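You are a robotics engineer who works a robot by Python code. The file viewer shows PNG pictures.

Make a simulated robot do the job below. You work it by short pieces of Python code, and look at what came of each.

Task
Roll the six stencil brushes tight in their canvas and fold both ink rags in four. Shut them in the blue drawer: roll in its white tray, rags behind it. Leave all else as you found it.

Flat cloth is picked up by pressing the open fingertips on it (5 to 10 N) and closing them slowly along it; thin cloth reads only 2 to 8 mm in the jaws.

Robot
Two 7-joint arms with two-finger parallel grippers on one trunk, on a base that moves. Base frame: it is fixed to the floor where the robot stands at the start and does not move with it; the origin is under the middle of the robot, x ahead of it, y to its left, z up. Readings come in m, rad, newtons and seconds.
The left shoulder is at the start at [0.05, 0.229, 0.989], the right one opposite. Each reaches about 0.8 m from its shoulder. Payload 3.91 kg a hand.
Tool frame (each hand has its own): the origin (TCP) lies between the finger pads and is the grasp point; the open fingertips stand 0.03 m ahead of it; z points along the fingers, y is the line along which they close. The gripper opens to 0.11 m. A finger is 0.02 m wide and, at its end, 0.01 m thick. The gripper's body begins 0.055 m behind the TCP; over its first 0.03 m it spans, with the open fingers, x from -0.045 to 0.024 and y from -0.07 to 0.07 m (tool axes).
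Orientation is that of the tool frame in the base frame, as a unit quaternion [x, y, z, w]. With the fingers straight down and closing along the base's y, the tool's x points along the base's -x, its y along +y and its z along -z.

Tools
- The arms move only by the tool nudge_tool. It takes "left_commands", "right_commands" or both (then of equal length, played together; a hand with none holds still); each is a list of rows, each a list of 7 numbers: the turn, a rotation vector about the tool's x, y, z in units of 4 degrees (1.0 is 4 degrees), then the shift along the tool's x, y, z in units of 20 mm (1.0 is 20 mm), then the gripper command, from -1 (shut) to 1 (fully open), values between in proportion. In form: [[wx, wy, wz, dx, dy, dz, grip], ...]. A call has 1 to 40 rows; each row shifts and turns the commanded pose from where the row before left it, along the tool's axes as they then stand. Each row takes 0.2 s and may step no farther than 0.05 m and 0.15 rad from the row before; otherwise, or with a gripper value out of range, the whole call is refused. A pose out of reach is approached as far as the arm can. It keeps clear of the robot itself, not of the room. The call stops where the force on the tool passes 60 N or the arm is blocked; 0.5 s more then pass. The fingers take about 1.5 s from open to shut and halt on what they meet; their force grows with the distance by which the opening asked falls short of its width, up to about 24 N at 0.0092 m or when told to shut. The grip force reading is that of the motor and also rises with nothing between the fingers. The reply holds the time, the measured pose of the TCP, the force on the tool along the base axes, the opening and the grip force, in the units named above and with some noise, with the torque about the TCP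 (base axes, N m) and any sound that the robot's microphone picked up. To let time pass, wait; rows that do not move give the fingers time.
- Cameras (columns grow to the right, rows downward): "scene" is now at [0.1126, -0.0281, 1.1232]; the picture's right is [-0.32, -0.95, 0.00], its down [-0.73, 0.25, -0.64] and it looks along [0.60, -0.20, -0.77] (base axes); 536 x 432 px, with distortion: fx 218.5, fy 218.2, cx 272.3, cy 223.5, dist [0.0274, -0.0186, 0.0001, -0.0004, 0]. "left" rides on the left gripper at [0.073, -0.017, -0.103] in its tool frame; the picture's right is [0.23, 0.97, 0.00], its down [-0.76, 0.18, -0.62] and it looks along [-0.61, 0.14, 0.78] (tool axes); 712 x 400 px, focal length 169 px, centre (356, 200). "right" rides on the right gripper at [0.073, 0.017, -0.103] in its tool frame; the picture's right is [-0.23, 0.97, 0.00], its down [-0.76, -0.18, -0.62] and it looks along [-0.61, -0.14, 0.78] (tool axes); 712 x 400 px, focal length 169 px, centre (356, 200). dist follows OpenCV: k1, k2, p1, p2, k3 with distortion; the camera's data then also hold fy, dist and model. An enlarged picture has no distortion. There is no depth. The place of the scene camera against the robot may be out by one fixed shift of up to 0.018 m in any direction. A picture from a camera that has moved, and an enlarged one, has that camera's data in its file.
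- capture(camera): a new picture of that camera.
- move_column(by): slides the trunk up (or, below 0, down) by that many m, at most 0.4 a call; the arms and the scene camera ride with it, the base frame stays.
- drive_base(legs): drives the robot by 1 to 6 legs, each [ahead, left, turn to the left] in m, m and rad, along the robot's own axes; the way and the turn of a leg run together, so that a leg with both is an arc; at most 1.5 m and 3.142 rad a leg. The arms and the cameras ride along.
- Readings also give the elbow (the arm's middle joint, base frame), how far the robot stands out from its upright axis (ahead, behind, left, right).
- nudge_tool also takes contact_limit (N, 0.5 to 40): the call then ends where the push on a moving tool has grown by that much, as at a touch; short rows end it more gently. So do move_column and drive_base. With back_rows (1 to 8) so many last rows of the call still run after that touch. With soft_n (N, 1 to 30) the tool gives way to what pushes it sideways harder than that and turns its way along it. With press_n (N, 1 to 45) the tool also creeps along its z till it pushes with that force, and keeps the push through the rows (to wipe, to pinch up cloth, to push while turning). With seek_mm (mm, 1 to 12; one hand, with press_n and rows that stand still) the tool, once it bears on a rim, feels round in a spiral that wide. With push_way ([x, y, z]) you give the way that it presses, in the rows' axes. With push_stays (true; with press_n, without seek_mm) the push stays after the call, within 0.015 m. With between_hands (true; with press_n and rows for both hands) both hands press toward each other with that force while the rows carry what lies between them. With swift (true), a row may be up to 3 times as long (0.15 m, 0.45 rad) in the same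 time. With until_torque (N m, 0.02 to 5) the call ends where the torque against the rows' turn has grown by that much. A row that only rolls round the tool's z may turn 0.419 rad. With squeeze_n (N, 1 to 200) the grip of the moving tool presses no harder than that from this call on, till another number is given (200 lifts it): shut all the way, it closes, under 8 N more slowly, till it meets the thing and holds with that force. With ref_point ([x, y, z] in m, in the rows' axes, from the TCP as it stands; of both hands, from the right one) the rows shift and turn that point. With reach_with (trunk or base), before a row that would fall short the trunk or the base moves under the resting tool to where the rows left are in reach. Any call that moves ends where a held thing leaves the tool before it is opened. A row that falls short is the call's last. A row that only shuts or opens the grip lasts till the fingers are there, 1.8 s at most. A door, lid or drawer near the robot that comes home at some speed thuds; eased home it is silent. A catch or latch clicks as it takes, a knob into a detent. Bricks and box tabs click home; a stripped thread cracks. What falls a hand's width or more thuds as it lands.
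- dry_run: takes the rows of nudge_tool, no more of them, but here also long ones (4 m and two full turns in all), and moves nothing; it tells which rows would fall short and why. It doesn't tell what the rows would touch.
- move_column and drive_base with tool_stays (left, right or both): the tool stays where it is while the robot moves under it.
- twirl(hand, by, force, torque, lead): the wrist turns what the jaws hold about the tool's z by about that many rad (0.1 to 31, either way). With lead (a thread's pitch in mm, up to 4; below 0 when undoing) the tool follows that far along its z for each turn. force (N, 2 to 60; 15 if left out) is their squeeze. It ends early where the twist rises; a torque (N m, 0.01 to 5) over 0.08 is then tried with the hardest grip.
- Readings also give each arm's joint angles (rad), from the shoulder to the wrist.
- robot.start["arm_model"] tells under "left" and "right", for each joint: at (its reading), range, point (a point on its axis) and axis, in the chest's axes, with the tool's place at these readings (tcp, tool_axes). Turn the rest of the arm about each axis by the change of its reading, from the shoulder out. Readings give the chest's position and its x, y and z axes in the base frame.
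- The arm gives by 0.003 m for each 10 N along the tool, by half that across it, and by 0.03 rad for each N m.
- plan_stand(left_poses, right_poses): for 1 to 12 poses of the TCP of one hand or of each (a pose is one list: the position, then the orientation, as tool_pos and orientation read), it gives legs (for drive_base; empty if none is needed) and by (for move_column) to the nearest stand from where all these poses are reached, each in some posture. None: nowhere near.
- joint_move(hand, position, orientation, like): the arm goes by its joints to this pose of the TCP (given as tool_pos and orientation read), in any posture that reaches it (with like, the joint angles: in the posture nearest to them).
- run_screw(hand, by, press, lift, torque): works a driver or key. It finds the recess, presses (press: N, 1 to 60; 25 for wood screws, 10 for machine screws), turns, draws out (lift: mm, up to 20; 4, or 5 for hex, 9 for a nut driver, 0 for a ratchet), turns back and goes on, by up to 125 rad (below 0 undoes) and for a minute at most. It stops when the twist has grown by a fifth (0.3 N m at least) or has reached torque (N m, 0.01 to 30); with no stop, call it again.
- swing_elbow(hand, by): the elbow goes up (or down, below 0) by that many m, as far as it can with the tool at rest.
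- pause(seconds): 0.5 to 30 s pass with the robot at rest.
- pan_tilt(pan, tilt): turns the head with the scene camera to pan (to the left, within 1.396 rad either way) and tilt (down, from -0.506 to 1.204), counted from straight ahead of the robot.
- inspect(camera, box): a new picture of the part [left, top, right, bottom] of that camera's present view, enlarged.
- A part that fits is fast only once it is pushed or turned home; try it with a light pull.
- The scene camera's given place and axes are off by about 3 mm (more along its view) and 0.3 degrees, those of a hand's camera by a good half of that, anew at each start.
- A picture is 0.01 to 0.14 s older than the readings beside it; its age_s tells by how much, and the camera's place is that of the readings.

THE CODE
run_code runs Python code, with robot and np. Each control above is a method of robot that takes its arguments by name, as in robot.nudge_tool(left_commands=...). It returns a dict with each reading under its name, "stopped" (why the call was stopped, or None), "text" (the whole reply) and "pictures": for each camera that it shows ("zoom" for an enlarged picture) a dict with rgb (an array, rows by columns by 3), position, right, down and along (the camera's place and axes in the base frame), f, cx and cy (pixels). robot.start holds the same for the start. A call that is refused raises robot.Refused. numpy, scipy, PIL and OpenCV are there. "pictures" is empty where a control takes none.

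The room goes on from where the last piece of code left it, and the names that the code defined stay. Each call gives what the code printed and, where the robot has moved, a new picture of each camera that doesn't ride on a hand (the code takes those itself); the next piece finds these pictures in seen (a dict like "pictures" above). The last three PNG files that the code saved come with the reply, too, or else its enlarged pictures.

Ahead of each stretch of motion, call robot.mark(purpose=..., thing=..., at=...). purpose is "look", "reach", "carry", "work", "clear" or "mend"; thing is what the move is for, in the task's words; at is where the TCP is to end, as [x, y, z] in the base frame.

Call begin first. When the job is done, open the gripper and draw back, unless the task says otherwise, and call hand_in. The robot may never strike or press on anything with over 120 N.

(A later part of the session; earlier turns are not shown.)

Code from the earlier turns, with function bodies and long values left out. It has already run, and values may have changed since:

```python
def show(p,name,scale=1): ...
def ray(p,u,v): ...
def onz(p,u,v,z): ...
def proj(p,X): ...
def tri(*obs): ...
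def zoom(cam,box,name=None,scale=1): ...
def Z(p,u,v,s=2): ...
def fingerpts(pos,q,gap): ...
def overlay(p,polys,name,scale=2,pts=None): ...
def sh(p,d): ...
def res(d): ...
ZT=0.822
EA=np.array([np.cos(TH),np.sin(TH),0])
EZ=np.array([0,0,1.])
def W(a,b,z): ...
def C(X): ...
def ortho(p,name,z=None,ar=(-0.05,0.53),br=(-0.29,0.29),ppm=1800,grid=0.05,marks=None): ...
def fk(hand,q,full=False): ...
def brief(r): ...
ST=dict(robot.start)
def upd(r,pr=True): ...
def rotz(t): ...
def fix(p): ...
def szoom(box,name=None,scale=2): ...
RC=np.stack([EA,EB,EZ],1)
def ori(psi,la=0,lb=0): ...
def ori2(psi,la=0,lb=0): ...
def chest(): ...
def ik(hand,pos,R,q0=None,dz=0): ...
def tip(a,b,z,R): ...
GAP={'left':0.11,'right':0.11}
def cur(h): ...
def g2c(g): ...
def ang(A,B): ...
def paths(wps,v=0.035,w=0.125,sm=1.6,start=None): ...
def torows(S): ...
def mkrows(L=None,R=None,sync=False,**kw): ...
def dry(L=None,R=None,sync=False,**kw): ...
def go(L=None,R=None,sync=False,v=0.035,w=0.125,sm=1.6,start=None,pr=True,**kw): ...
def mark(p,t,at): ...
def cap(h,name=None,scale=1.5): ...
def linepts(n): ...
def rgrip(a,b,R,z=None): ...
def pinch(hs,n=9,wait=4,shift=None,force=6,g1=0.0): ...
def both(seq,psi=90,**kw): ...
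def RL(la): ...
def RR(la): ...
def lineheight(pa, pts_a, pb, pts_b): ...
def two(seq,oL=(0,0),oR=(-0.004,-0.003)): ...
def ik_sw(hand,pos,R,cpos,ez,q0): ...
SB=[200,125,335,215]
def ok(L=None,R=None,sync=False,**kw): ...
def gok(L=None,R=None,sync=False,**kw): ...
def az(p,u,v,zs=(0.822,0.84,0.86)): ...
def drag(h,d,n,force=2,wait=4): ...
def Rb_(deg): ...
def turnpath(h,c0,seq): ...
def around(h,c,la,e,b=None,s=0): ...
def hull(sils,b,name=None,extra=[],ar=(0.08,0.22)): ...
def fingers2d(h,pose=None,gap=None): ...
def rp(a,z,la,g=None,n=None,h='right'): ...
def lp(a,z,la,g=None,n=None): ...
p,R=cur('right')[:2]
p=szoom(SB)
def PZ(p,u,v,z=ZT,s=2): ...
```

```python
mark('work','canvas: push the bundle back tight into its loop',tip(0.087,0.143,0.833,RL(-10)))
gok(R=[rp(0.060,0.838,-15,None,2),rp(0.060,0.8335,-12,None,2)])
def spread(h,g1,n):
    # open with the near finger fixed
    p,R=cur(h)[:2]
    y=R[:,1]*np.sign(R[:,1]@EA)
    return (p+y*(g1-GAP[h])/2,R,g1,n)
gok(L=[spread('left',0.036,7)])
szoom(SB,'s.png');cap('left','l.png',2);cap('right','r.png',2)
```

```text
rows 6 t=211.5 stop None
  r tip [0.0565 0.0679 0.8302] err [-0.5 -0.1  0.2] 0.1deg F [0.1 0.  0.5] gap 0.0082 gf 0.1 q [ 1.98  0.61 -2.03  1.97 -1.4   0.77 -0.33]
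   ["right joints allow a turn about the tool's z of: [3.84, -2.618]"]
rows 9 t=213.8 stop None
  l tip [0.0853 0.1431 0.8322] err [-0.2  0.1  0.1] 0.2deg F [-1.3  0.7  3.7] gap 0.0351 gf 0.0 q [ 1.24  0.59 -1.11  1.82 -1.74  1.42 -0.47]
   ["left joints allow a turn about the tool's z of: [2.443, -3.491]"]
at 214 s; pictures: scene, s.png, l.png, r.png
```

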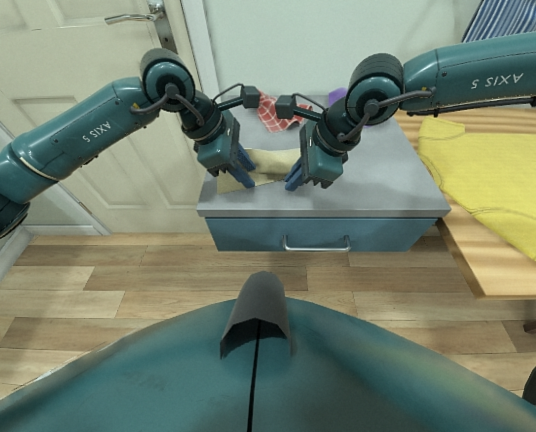

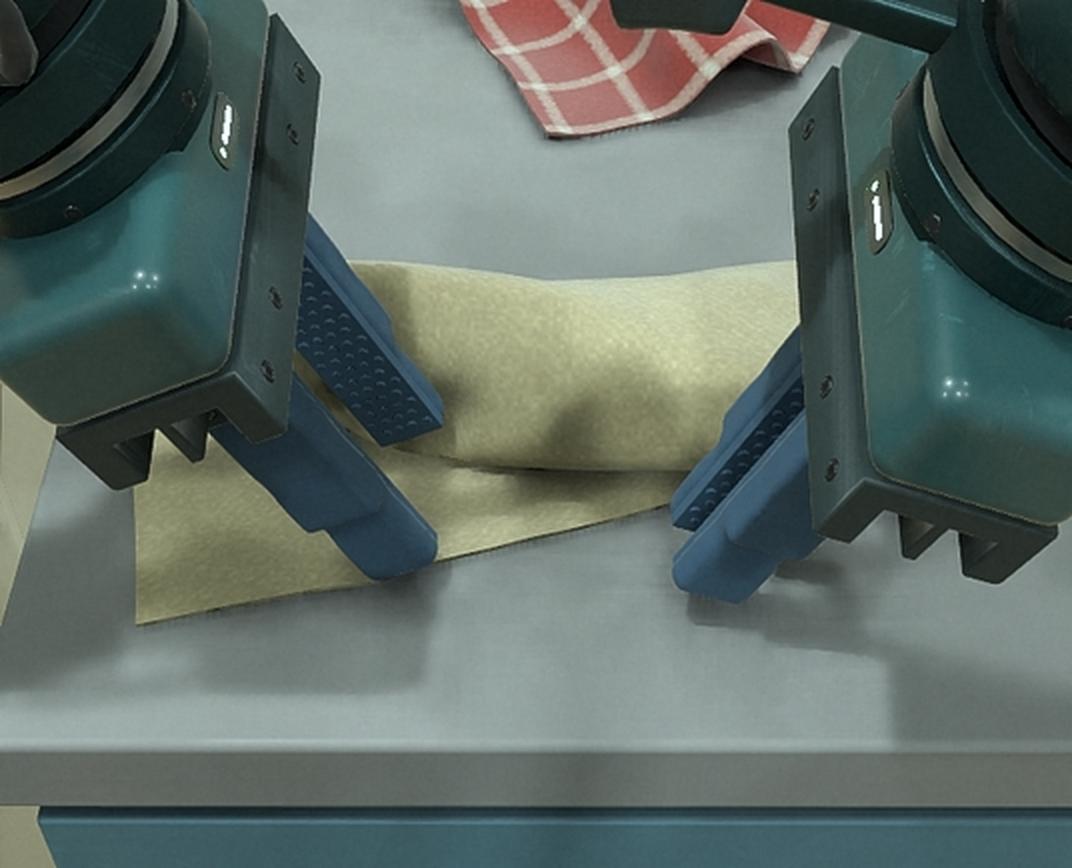

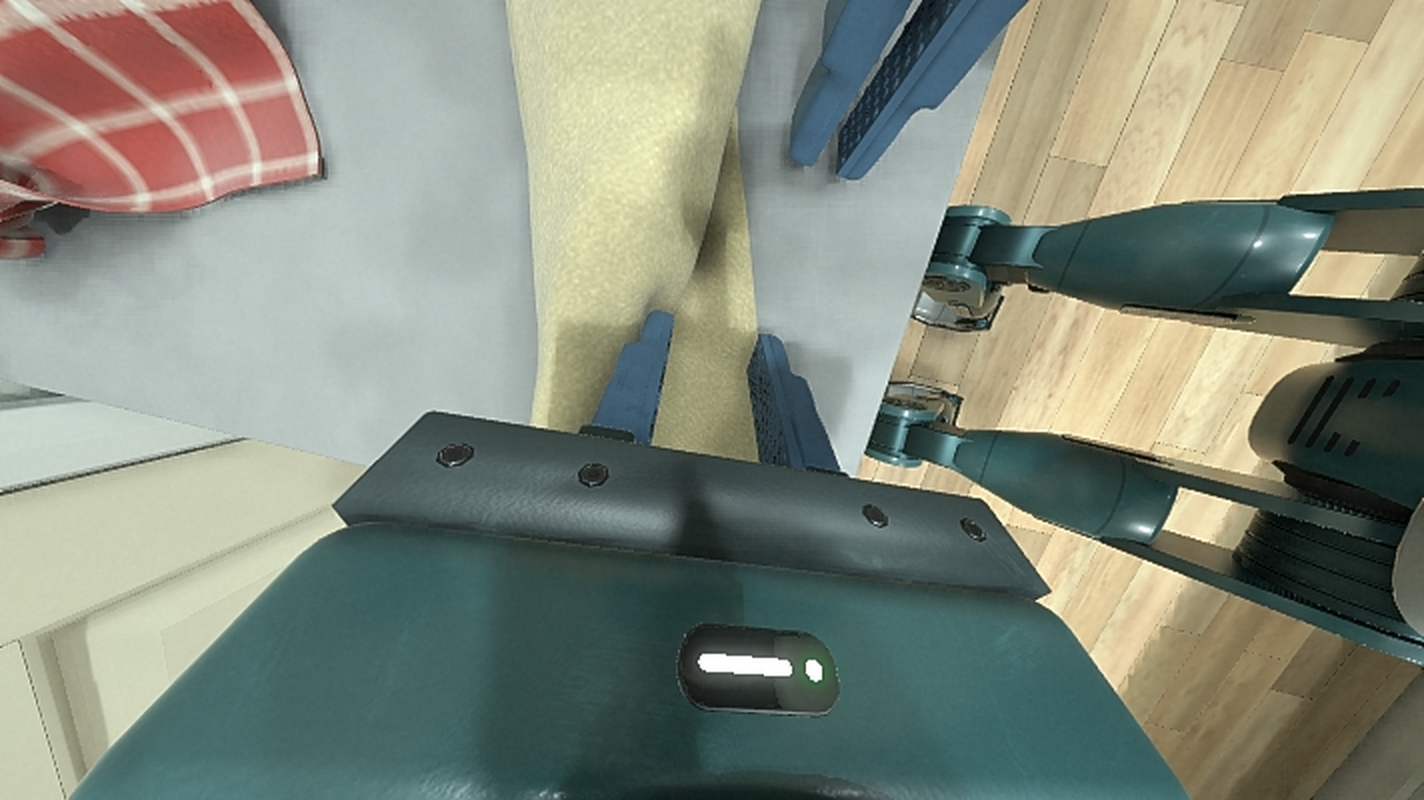

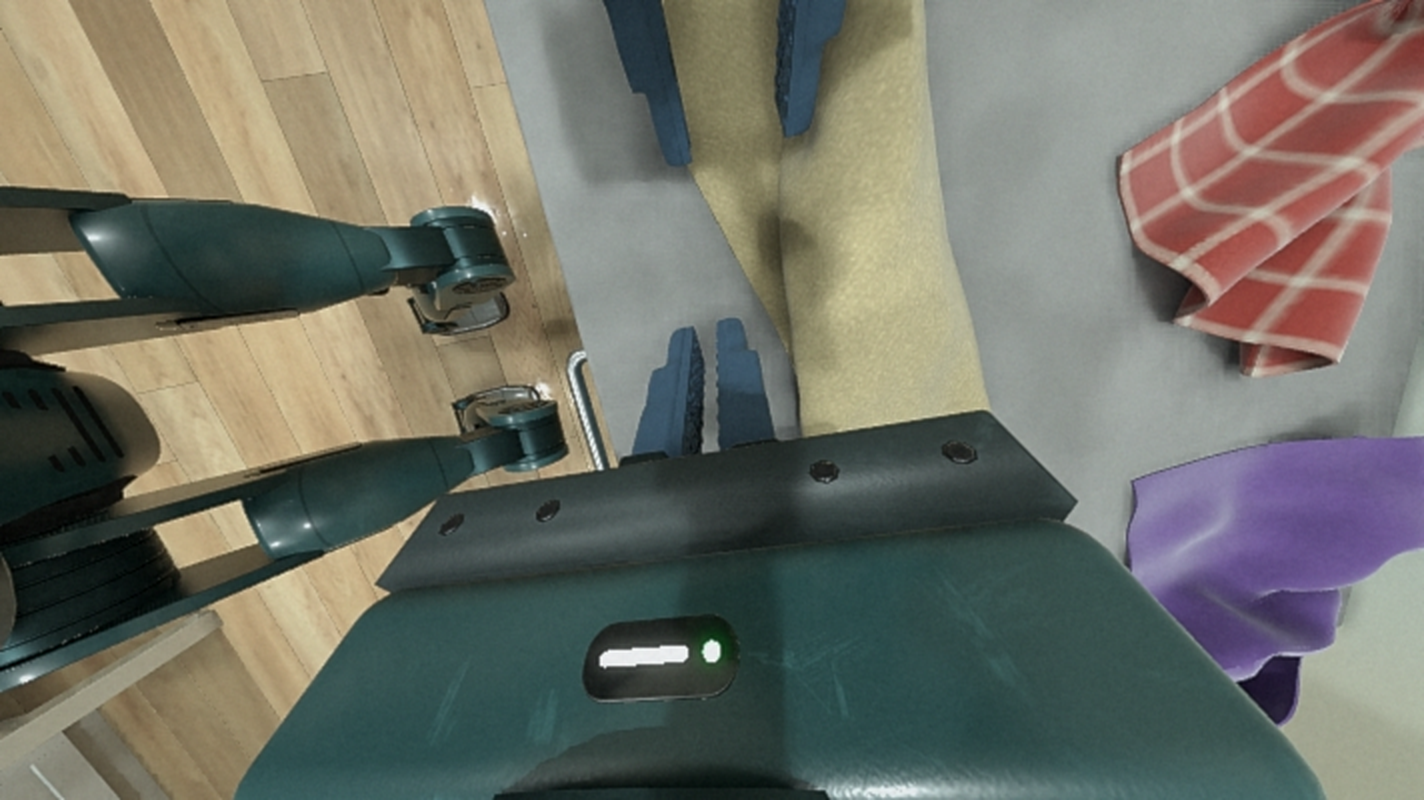

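```python
mark('work','canvas: pin the tail on the right to tighten the roll',tip(0.098,0.069,0.826,RR(-7)))
BRr=0.069
gok(R=[rp(0.075,0.8335,-10,0.001,3),rp(0.101,0.8325,-7,0.001,5)])
szoom(SB,'s.png');zoom('left',[270,0,450,190],'l.png',1.5);zoom('right',[290,60,470,230],'r.png',1.5)
```

```text
rows 10 t=216.2 stop None
  r tip [0.0979 0.0693 0.8282] err [ 0.1  0.2 -0.8] 0.5deg F [-0.5 -0.   0.4] gap 0.0000 gf 7.8 q [ 1.9   0.54 -1.97  1.71 -1.18  0.88 -0.58]
   ["right joints allow a turn about the tool's z of: [4.014, -2.443]"]
at 217 s; pictures: scene, s.png, l.png, r.png
```

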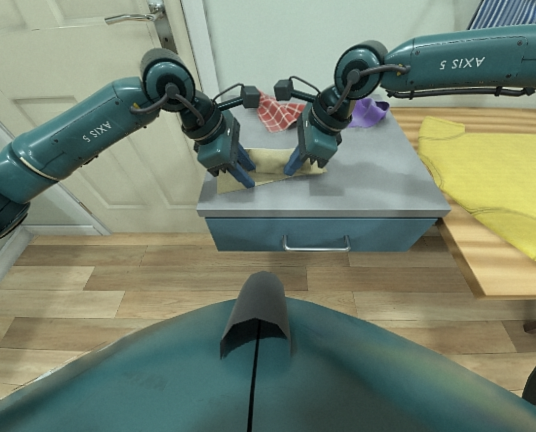

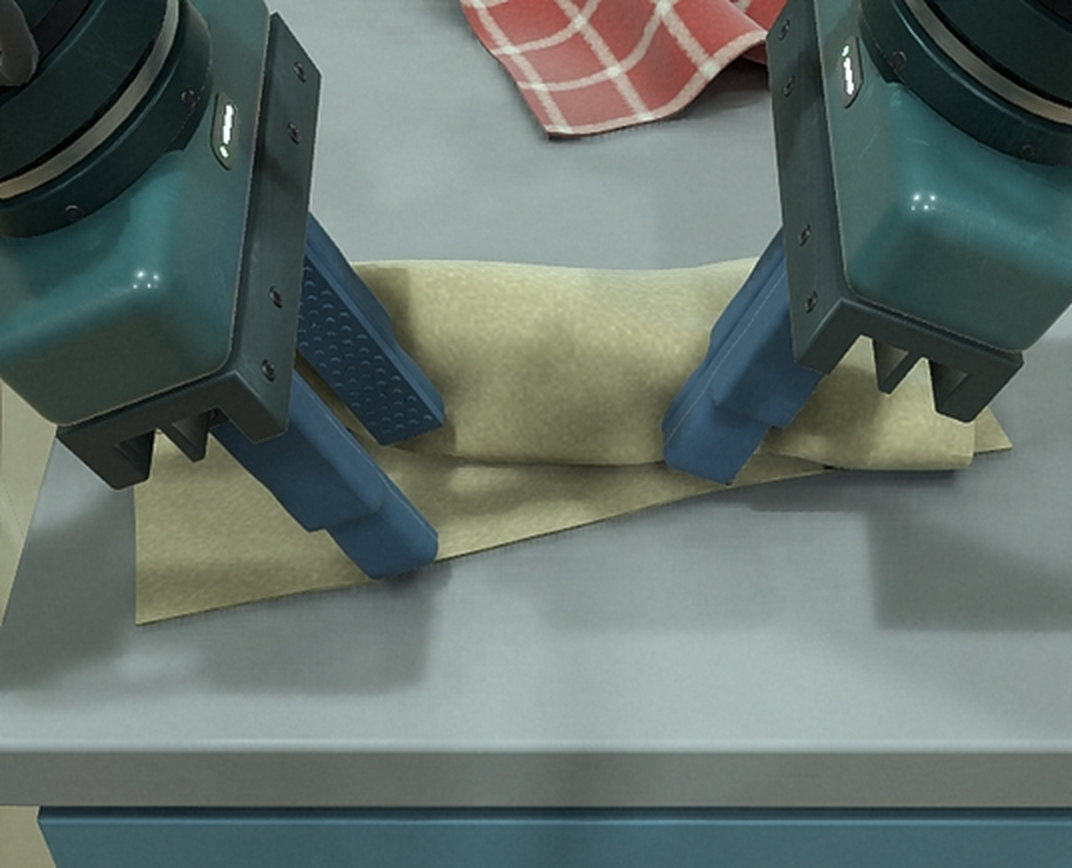

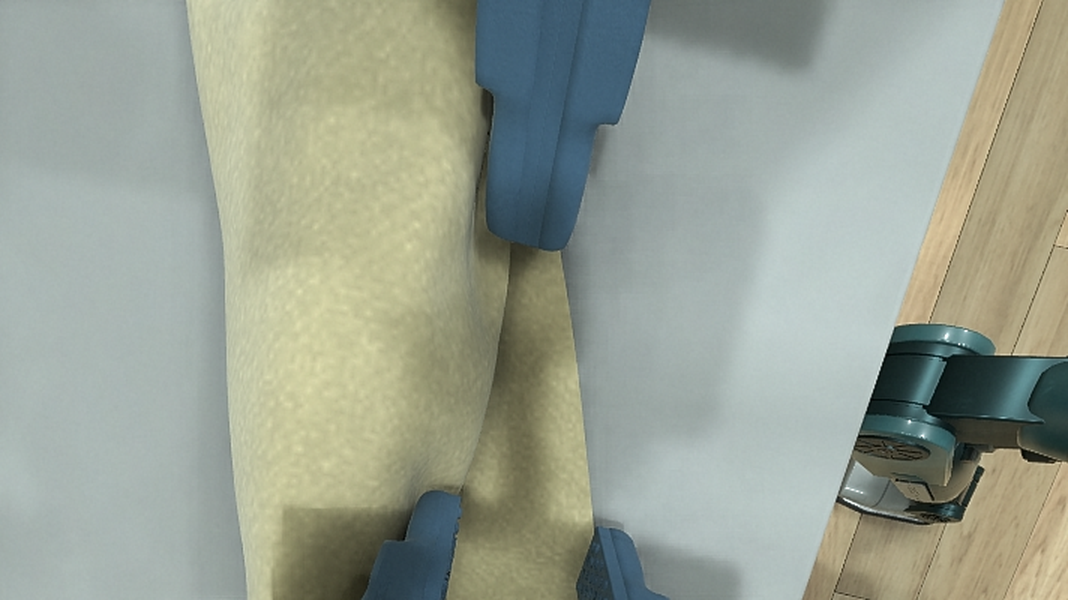

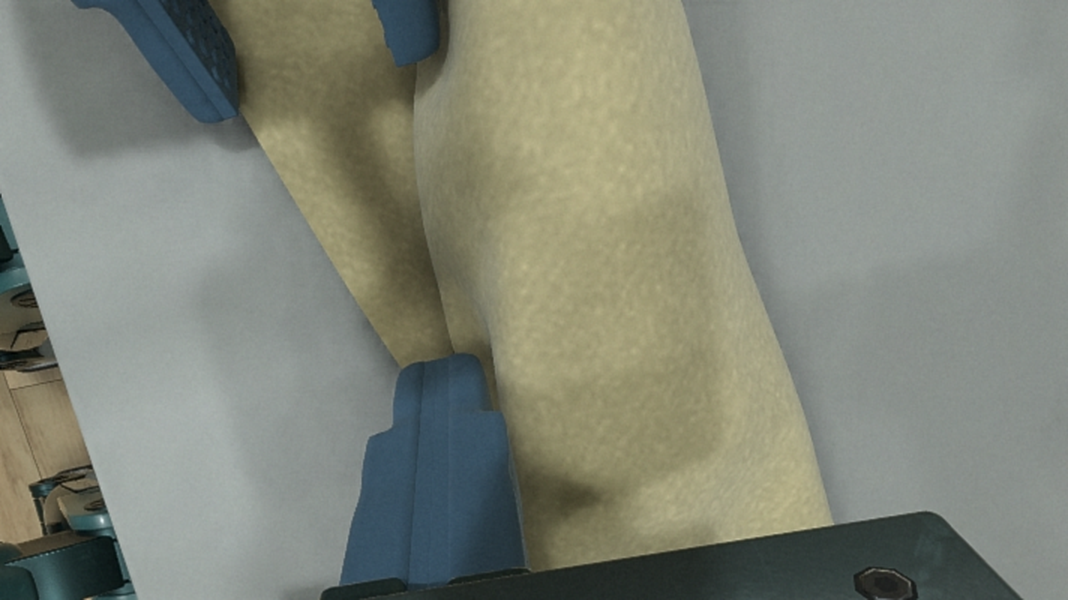

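```python
mark('work','canvas: draw the tail out to tighten the roll',tip(0.088,0.069,0.828,RR(-7)))
drag('right',[0,0,0],1,4,5)
p,R=cur('right')[:2]
w=spread('right',0.036,10)
gok(R=[(w[0]-EA*0.026,w[1],w[2],10)],press_n=4,push_way=list(R.T@(-EZ)))
szoom(SB,'s.png');cap('left','l.png',2);cap('right','r.png',2)
```

```text
None tip [0.0981 0.0695 0.824 ] F [-0.3 -0.6  4. ]
rows 12 t=227.9 stop None
  r tip [0.0902 0.0688 0.8264] err [ 0.7 -0.8  0.3] 0.4deg F [1.  0.3 3.8] gap 0.0351 gf 0.1 q [ 1.9   0.55 -1.98  1.75 -1.21  0.86 -0.55]
   ["right joints allow a turn about the tool's z of: [4.014, -2.443]"]
at 228 s; pictures: scene, s.png, l.png, r.png
```

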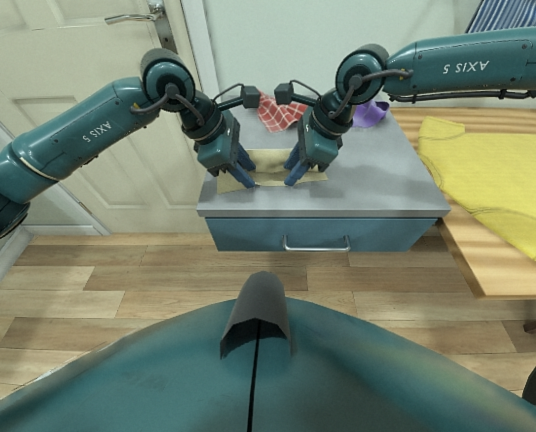

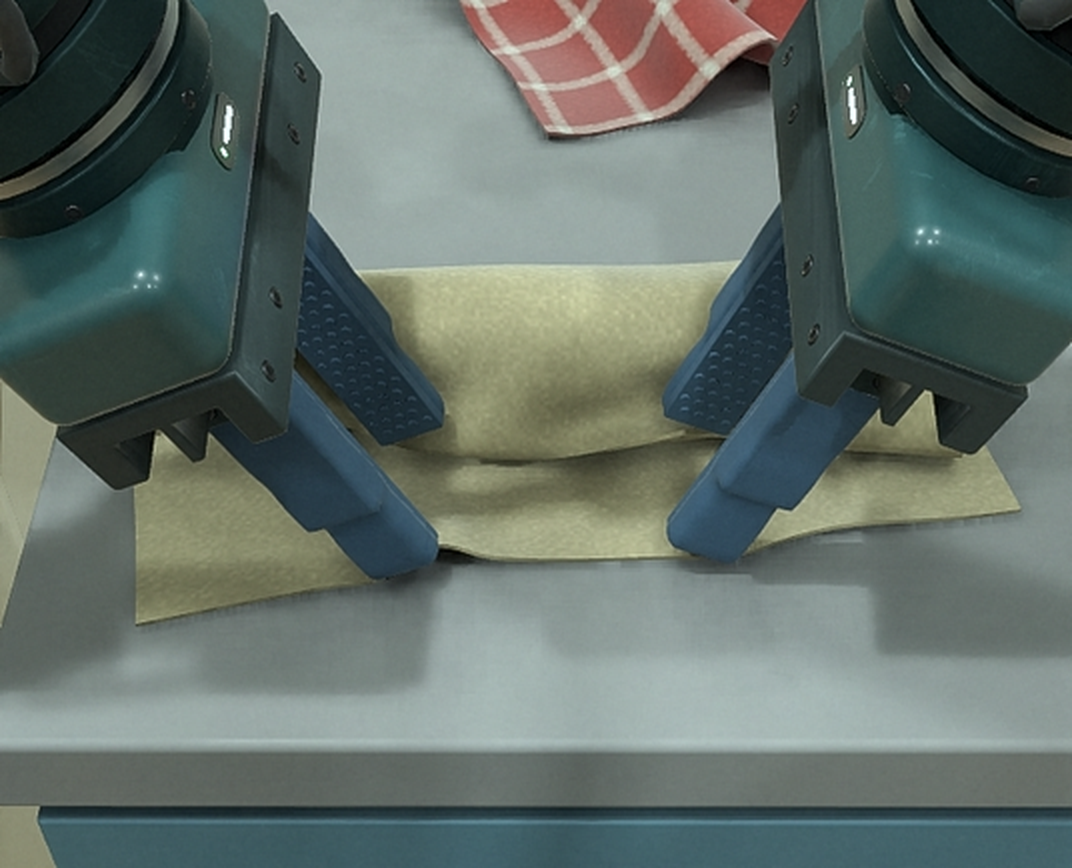

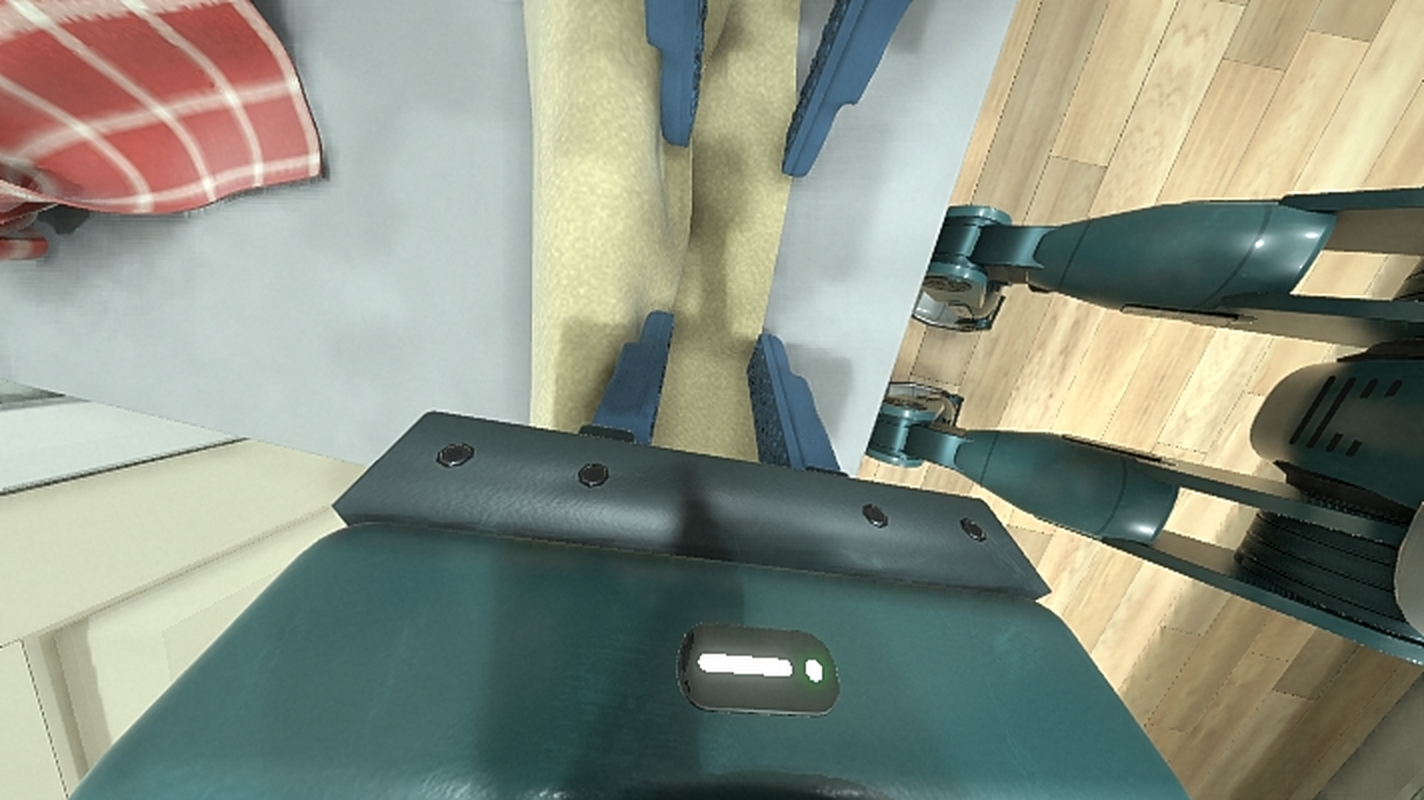

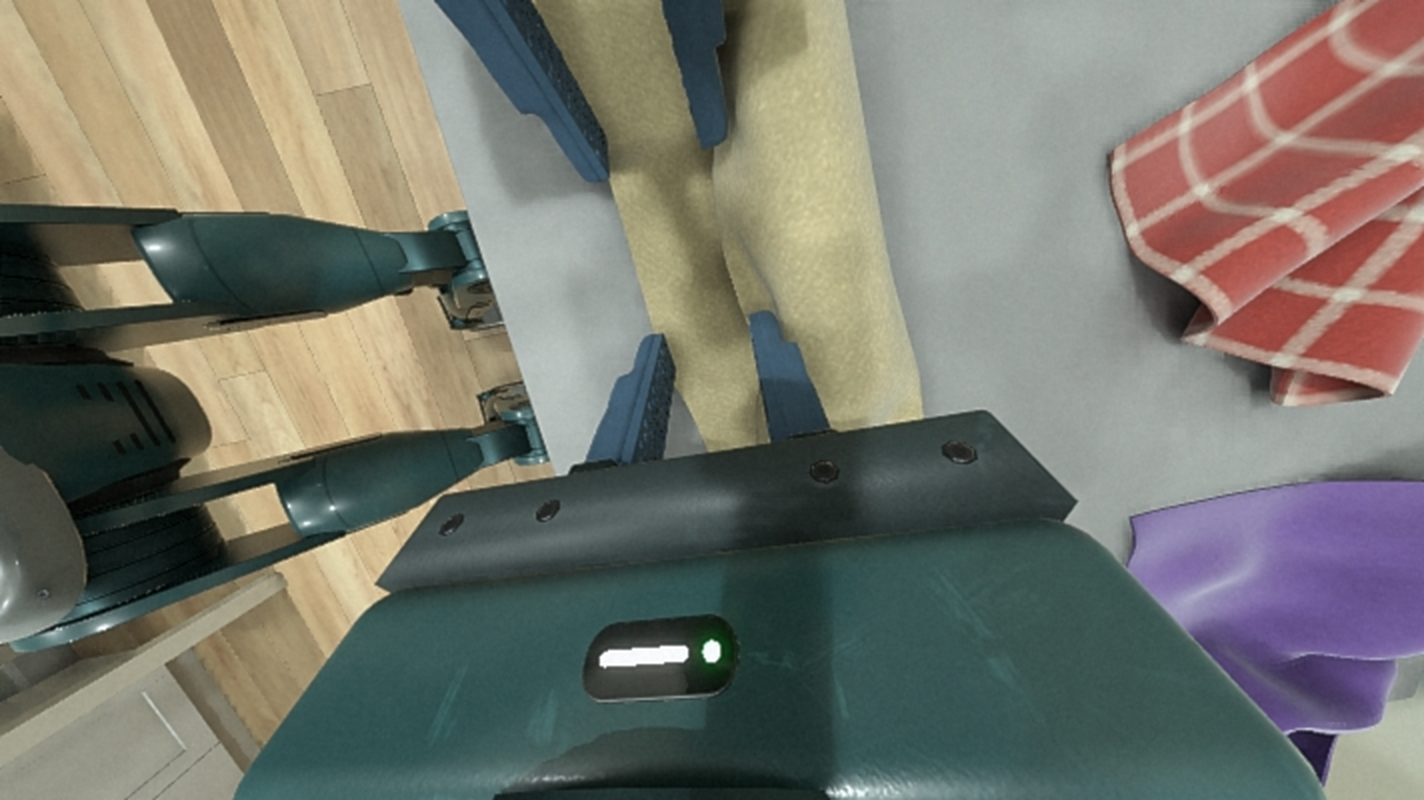

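```python
ps=szoom(SB,'s.png');pl=cap('left');pr_=cap('right')
import matplotlib
```

```text
Traceback (most recent call last):
  File "code82", line 3, in <module>
    import matplotlib
ModuleNotFoundError: No module named 'matplotlib'
at 228 s; pictures: s.png
```

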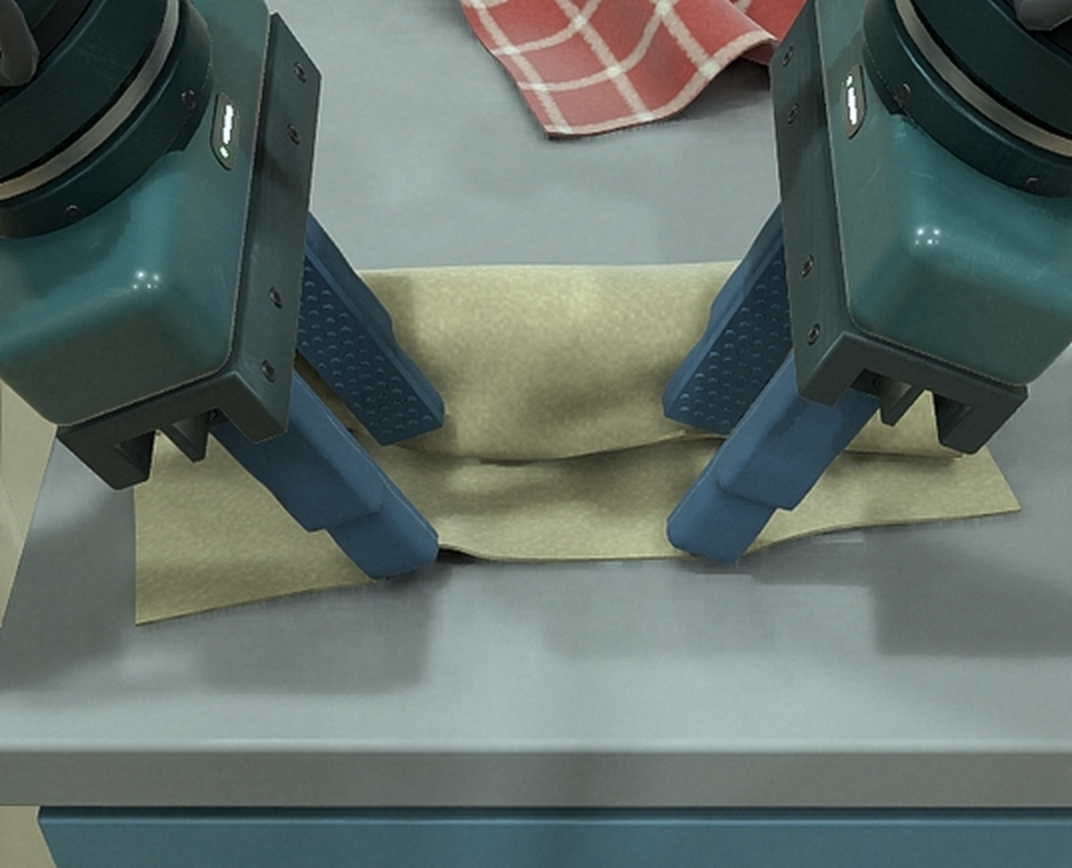

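```python
for nm,p,uv in [('s',ps,(550,265)),('s',ps,(400,270)),('s',ps,(720,262)),('l',pl,(533,200)),('l',pl,(532,380)),('r',pr_,(878,210)),('r',pr_,(920,390))]:
    print(nm,[PZ(p,*uv,z).round(3).tolist() for z in (0.835,0.845,0.855,0.865)])
for nm,p,uv in [('s lip',ps,(550,460)),('l lip',pl,(688,240)),('l bulge',pl,(668,220)),('s tail',ps,(580,560)),('s tailR',ps,(1020,511)),('s lipR',ps,(960,455)),('s tailL',ps,(137,625))]:
    print(nm,[PZ(p,*uv,z).round(3).tolist() for z in (0.824,0.83,0.845)])
```

```text
s [[0.178, 0.105, 0.835], [0.164, 0.105, 0.845], [0.149, 0.104, 0.855], [0.134, 0.104, 0.865]]
s [[0.176, 0.149, 0.835], [0.161, 0.148, 0.845], [0.147, 0.146, 0.855], [0.132, 0.144, 0.865]]
s [[0.18, 0.054, 0.835], [0.165, 0.055, 0.845], [0.15, 0.057, 0.855], [0.136, 0.058, 0.865]]
l [[0.17, 0.1, 0.835], [0.164, 0.103, 0.845], [0.157, 0.105, 0.855], [0.151, 0.107, 0.865]]
l [[0.163, 0.176, 0.835], [0.157, 0.173, 0.845], [0.152, 0.171, 0.855], [0.146, 0.168, 0.865]]
r [[0.164, 0.108, 0.835], [0.158, 0.106, 0.845], [0.153, 0.104, 0.855], [0.148, 0.102, 0.865]]
r [[0.175, 0.032, 0.835], [0.169, 0.035, 0.845], [0.163, 0.039, 0.855], [0.157, 0.042, 0.865]]
s lip [[0.104, 0.104, 0.824], [0.097, 0.104, 0.83], [0.079, 0.104, 0.845]]
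l lip [[0.105, 0.101, 0.824], [0.104, 0.102, 0.83], [0.102, 0.105, 0.845]]
l bulge [[0.116, 0.094, 0.824], [0.114, 0.096, 0.83], [0.111, 0.1, 0.845]]
s tail [[0.064, 0.096, 0.824], [0.058, 0.096, 0.83], [0.042, 0.096, 0.845]]
s tailR [[0.083, -0.023, 0.824], [0.076, -0.021, 0.83], [0.06, -0.015, 0.845]]
s lipR [[0.106, -0.01, 0.824], [0.099, -0.008, 0.83], [0.081, -0.003, 0.845]]
s tailL [[0.04, 0.209, 0.824], [0.034, 0.207, 0.83], [0.019, 0.202, 0.845]]
at 228 s; pictures: none, as the robot has not moved
```

```python
mark('work','canvas: roll the brushes up over the tail',tip(0.158,0.105,0.858,RL(0)))
BL=0.146;BRr=0.068
Lw=[lp(0.081,0.845,-9,0.034,2),lp(0.088,0.876,-5,0.026,3),lp(0.150,0.880,0,0.014,4),lp(0.156,0.864,0,0.014,3)]
Rw=[rp(0.088,0.843,-7,0.034,2),rp(0.094,0.876,-4,0.026,3),rp(0.152,0.880,0,0.014,4),rp(0.159,0.864,0,0.014,3)]
gok(L=Lw,R=Rw,sync=True)
szoom(SB,'s.png');cap('left','l.png',2);cap('right','r.png',2)
```

```text
rows 14 t=231.1 stop None
  l tip [0.1563 0.1454 0.8615] err [ 0.2 -0.8 -2.4] 0.6deg F [-0.2  0.2  0.3] gap 0.0141 gf 0.0 q [ 1.38  0.39 -1.09  1.31 -1.58  1.58 -0.71]
  r tip [0.1556 0.0683 0.8578] err [-0.2  0.3 -2.7] 0.4deg F [-0.2 -0.1  0.2] gap 0.0143 gf 0.1 q [ 1.82  0.41 -1.85  1.3  -0.99  1.16 -0.81]
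   ["left joints allow a turn about the tool's z of: [2.269, -3.665]", "right joints allow a turn about the tool's z of: [4.189, -2.269]"]
at 232 s; pictures: scene, s.png, l.png, r.png
```

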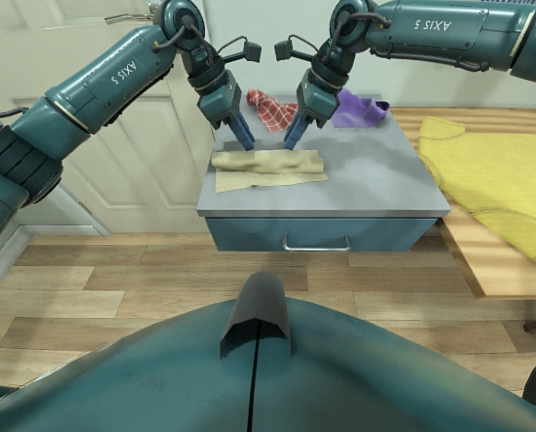

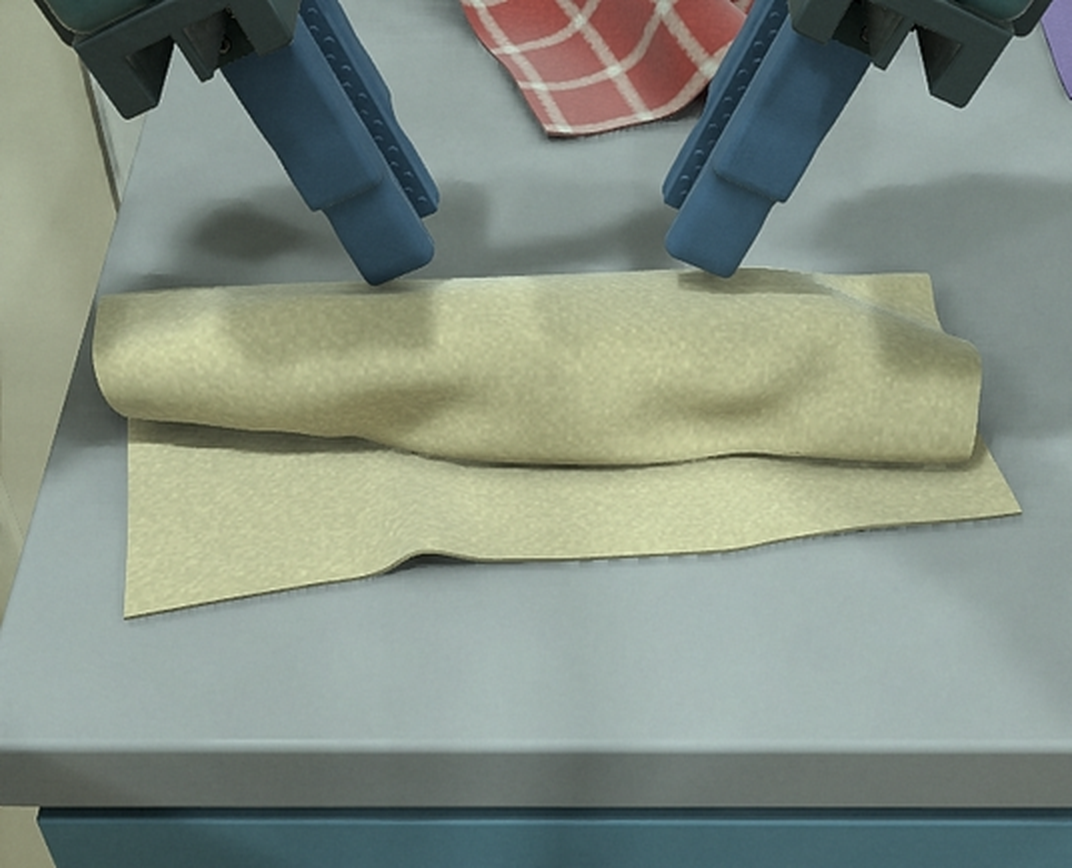

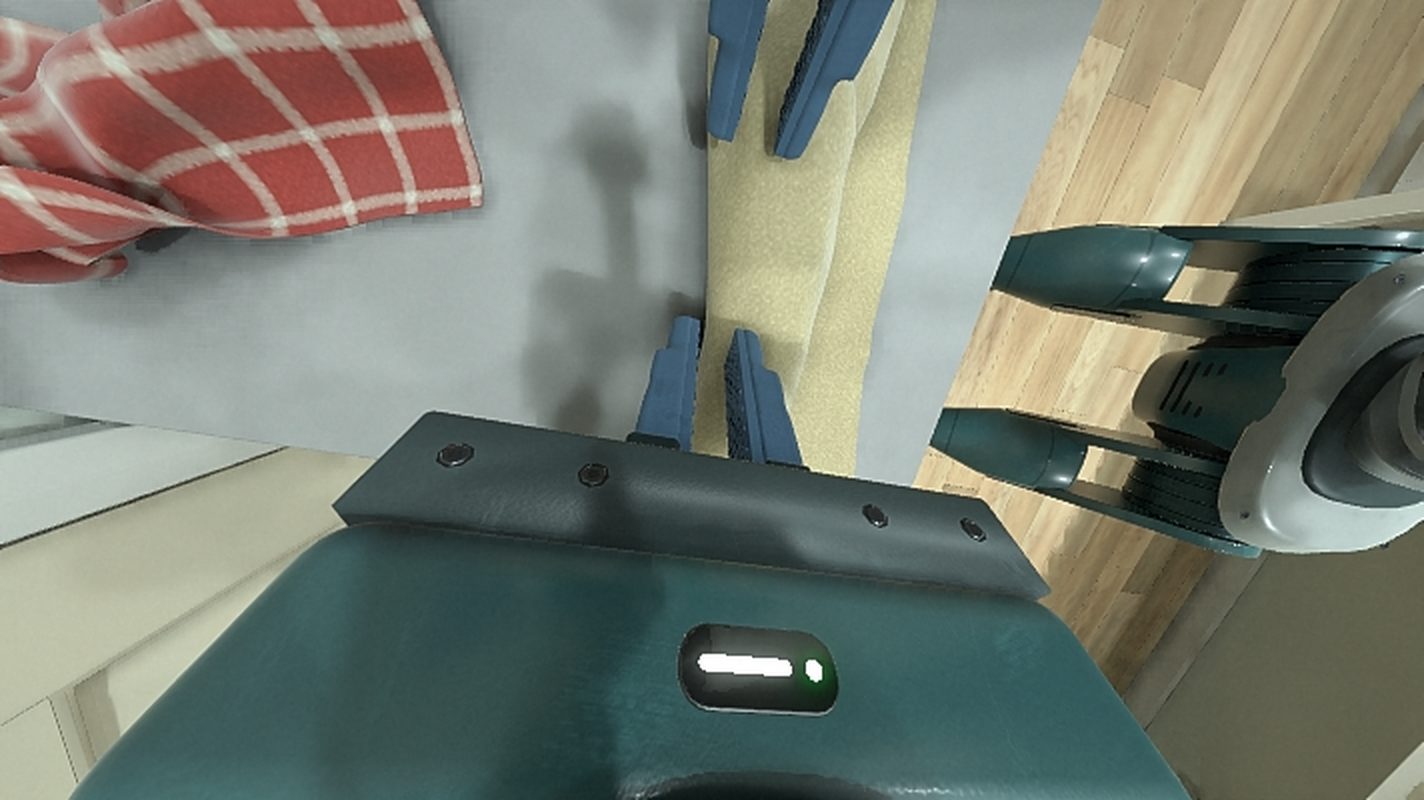

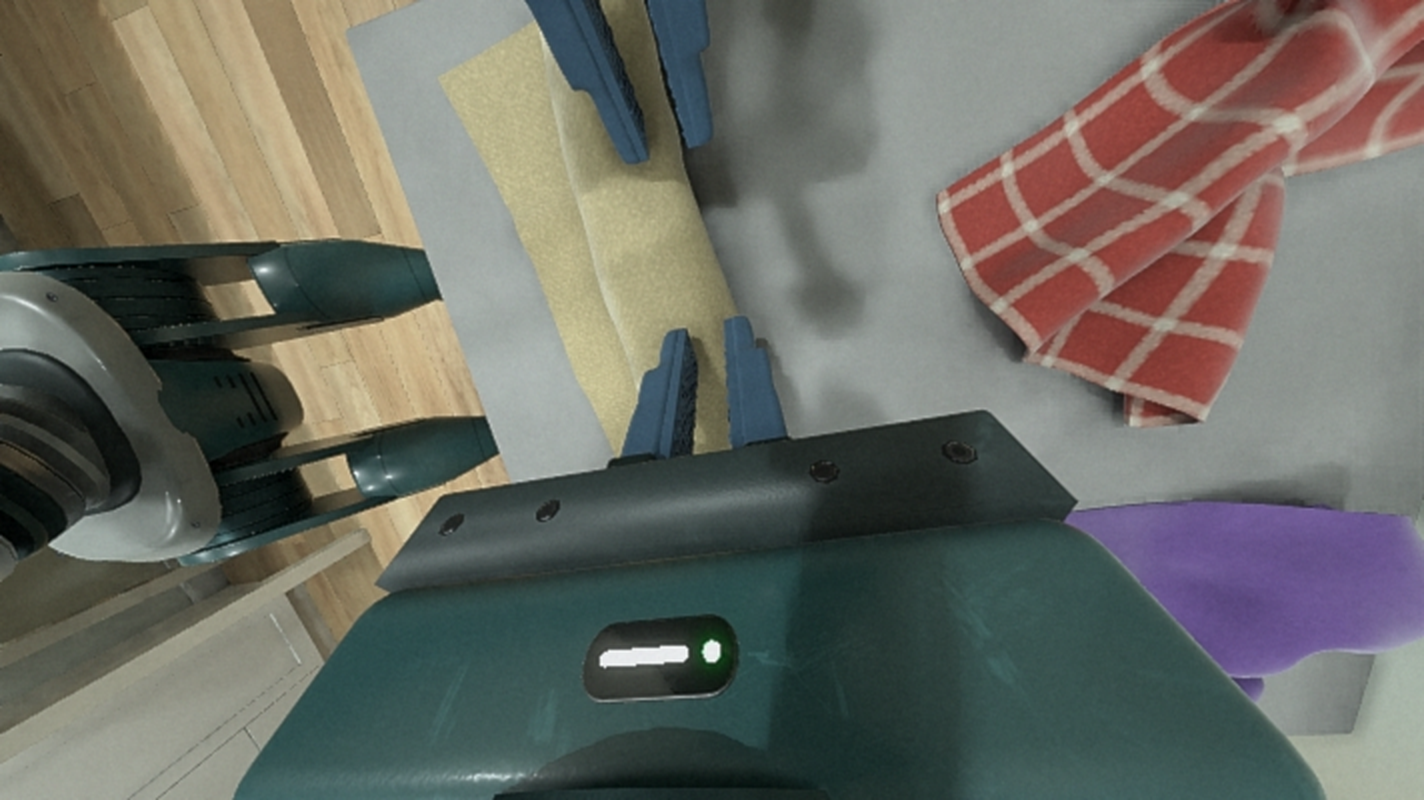

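```python
def roll2(d,n,force=3,wait=4,dz=0):
    kw={}
    for h in ['left','right']:
        p,R=cur(h)[:2]
        s=R.T@(EA*d+EZ*dz)/n/0.02; g=float(g2c(GAP[h]))
        kw[h+'_commands']=[[0,0,0,0,0,0,g]]*wait+[[0,0,0,*map(float,s),g]]*n
    pw=(cur('left')[1].T@(-EZ)+cur('right')[1].T@(-EZ))/2
    r=robot.nudge_tool(press_n=force,push_way=[float(x) for x in pw],**kw);upd(r,False)
    print(r['stopped'],r['time_s'])
    for h in ['left','right']:
        p,R=cur(h)[:2];print(h,C(p+R[:,2]*0.03).round(4),(RC.T@np.array(ST[h+'_wrist_force'])).round(1))
print(cur('left')[1].T@(-EZ),cur('right')[1].T@(-EZ))
mark('work','canvas: roll the brushes up over the tail',tip(0.11,0.105,0.852,RL(0)))
roll2(-0.045,10,3,6)
szoom(SB,'s.png');cap('left','l.png',2);cap('right','r.png',2)
```

```text
[-0.4141  0.0047  0.9102] [-0.4218  0.0062  0.9067]
None 236.1
left [0.1109 0.146  0.8534] [0.4 0.1 1. ]
right [0.1103 0.068  0.847 ] [ 0.3 -0.3  1.5]
at 237 s; pictures: scene, s.png, l.png, r.png
```

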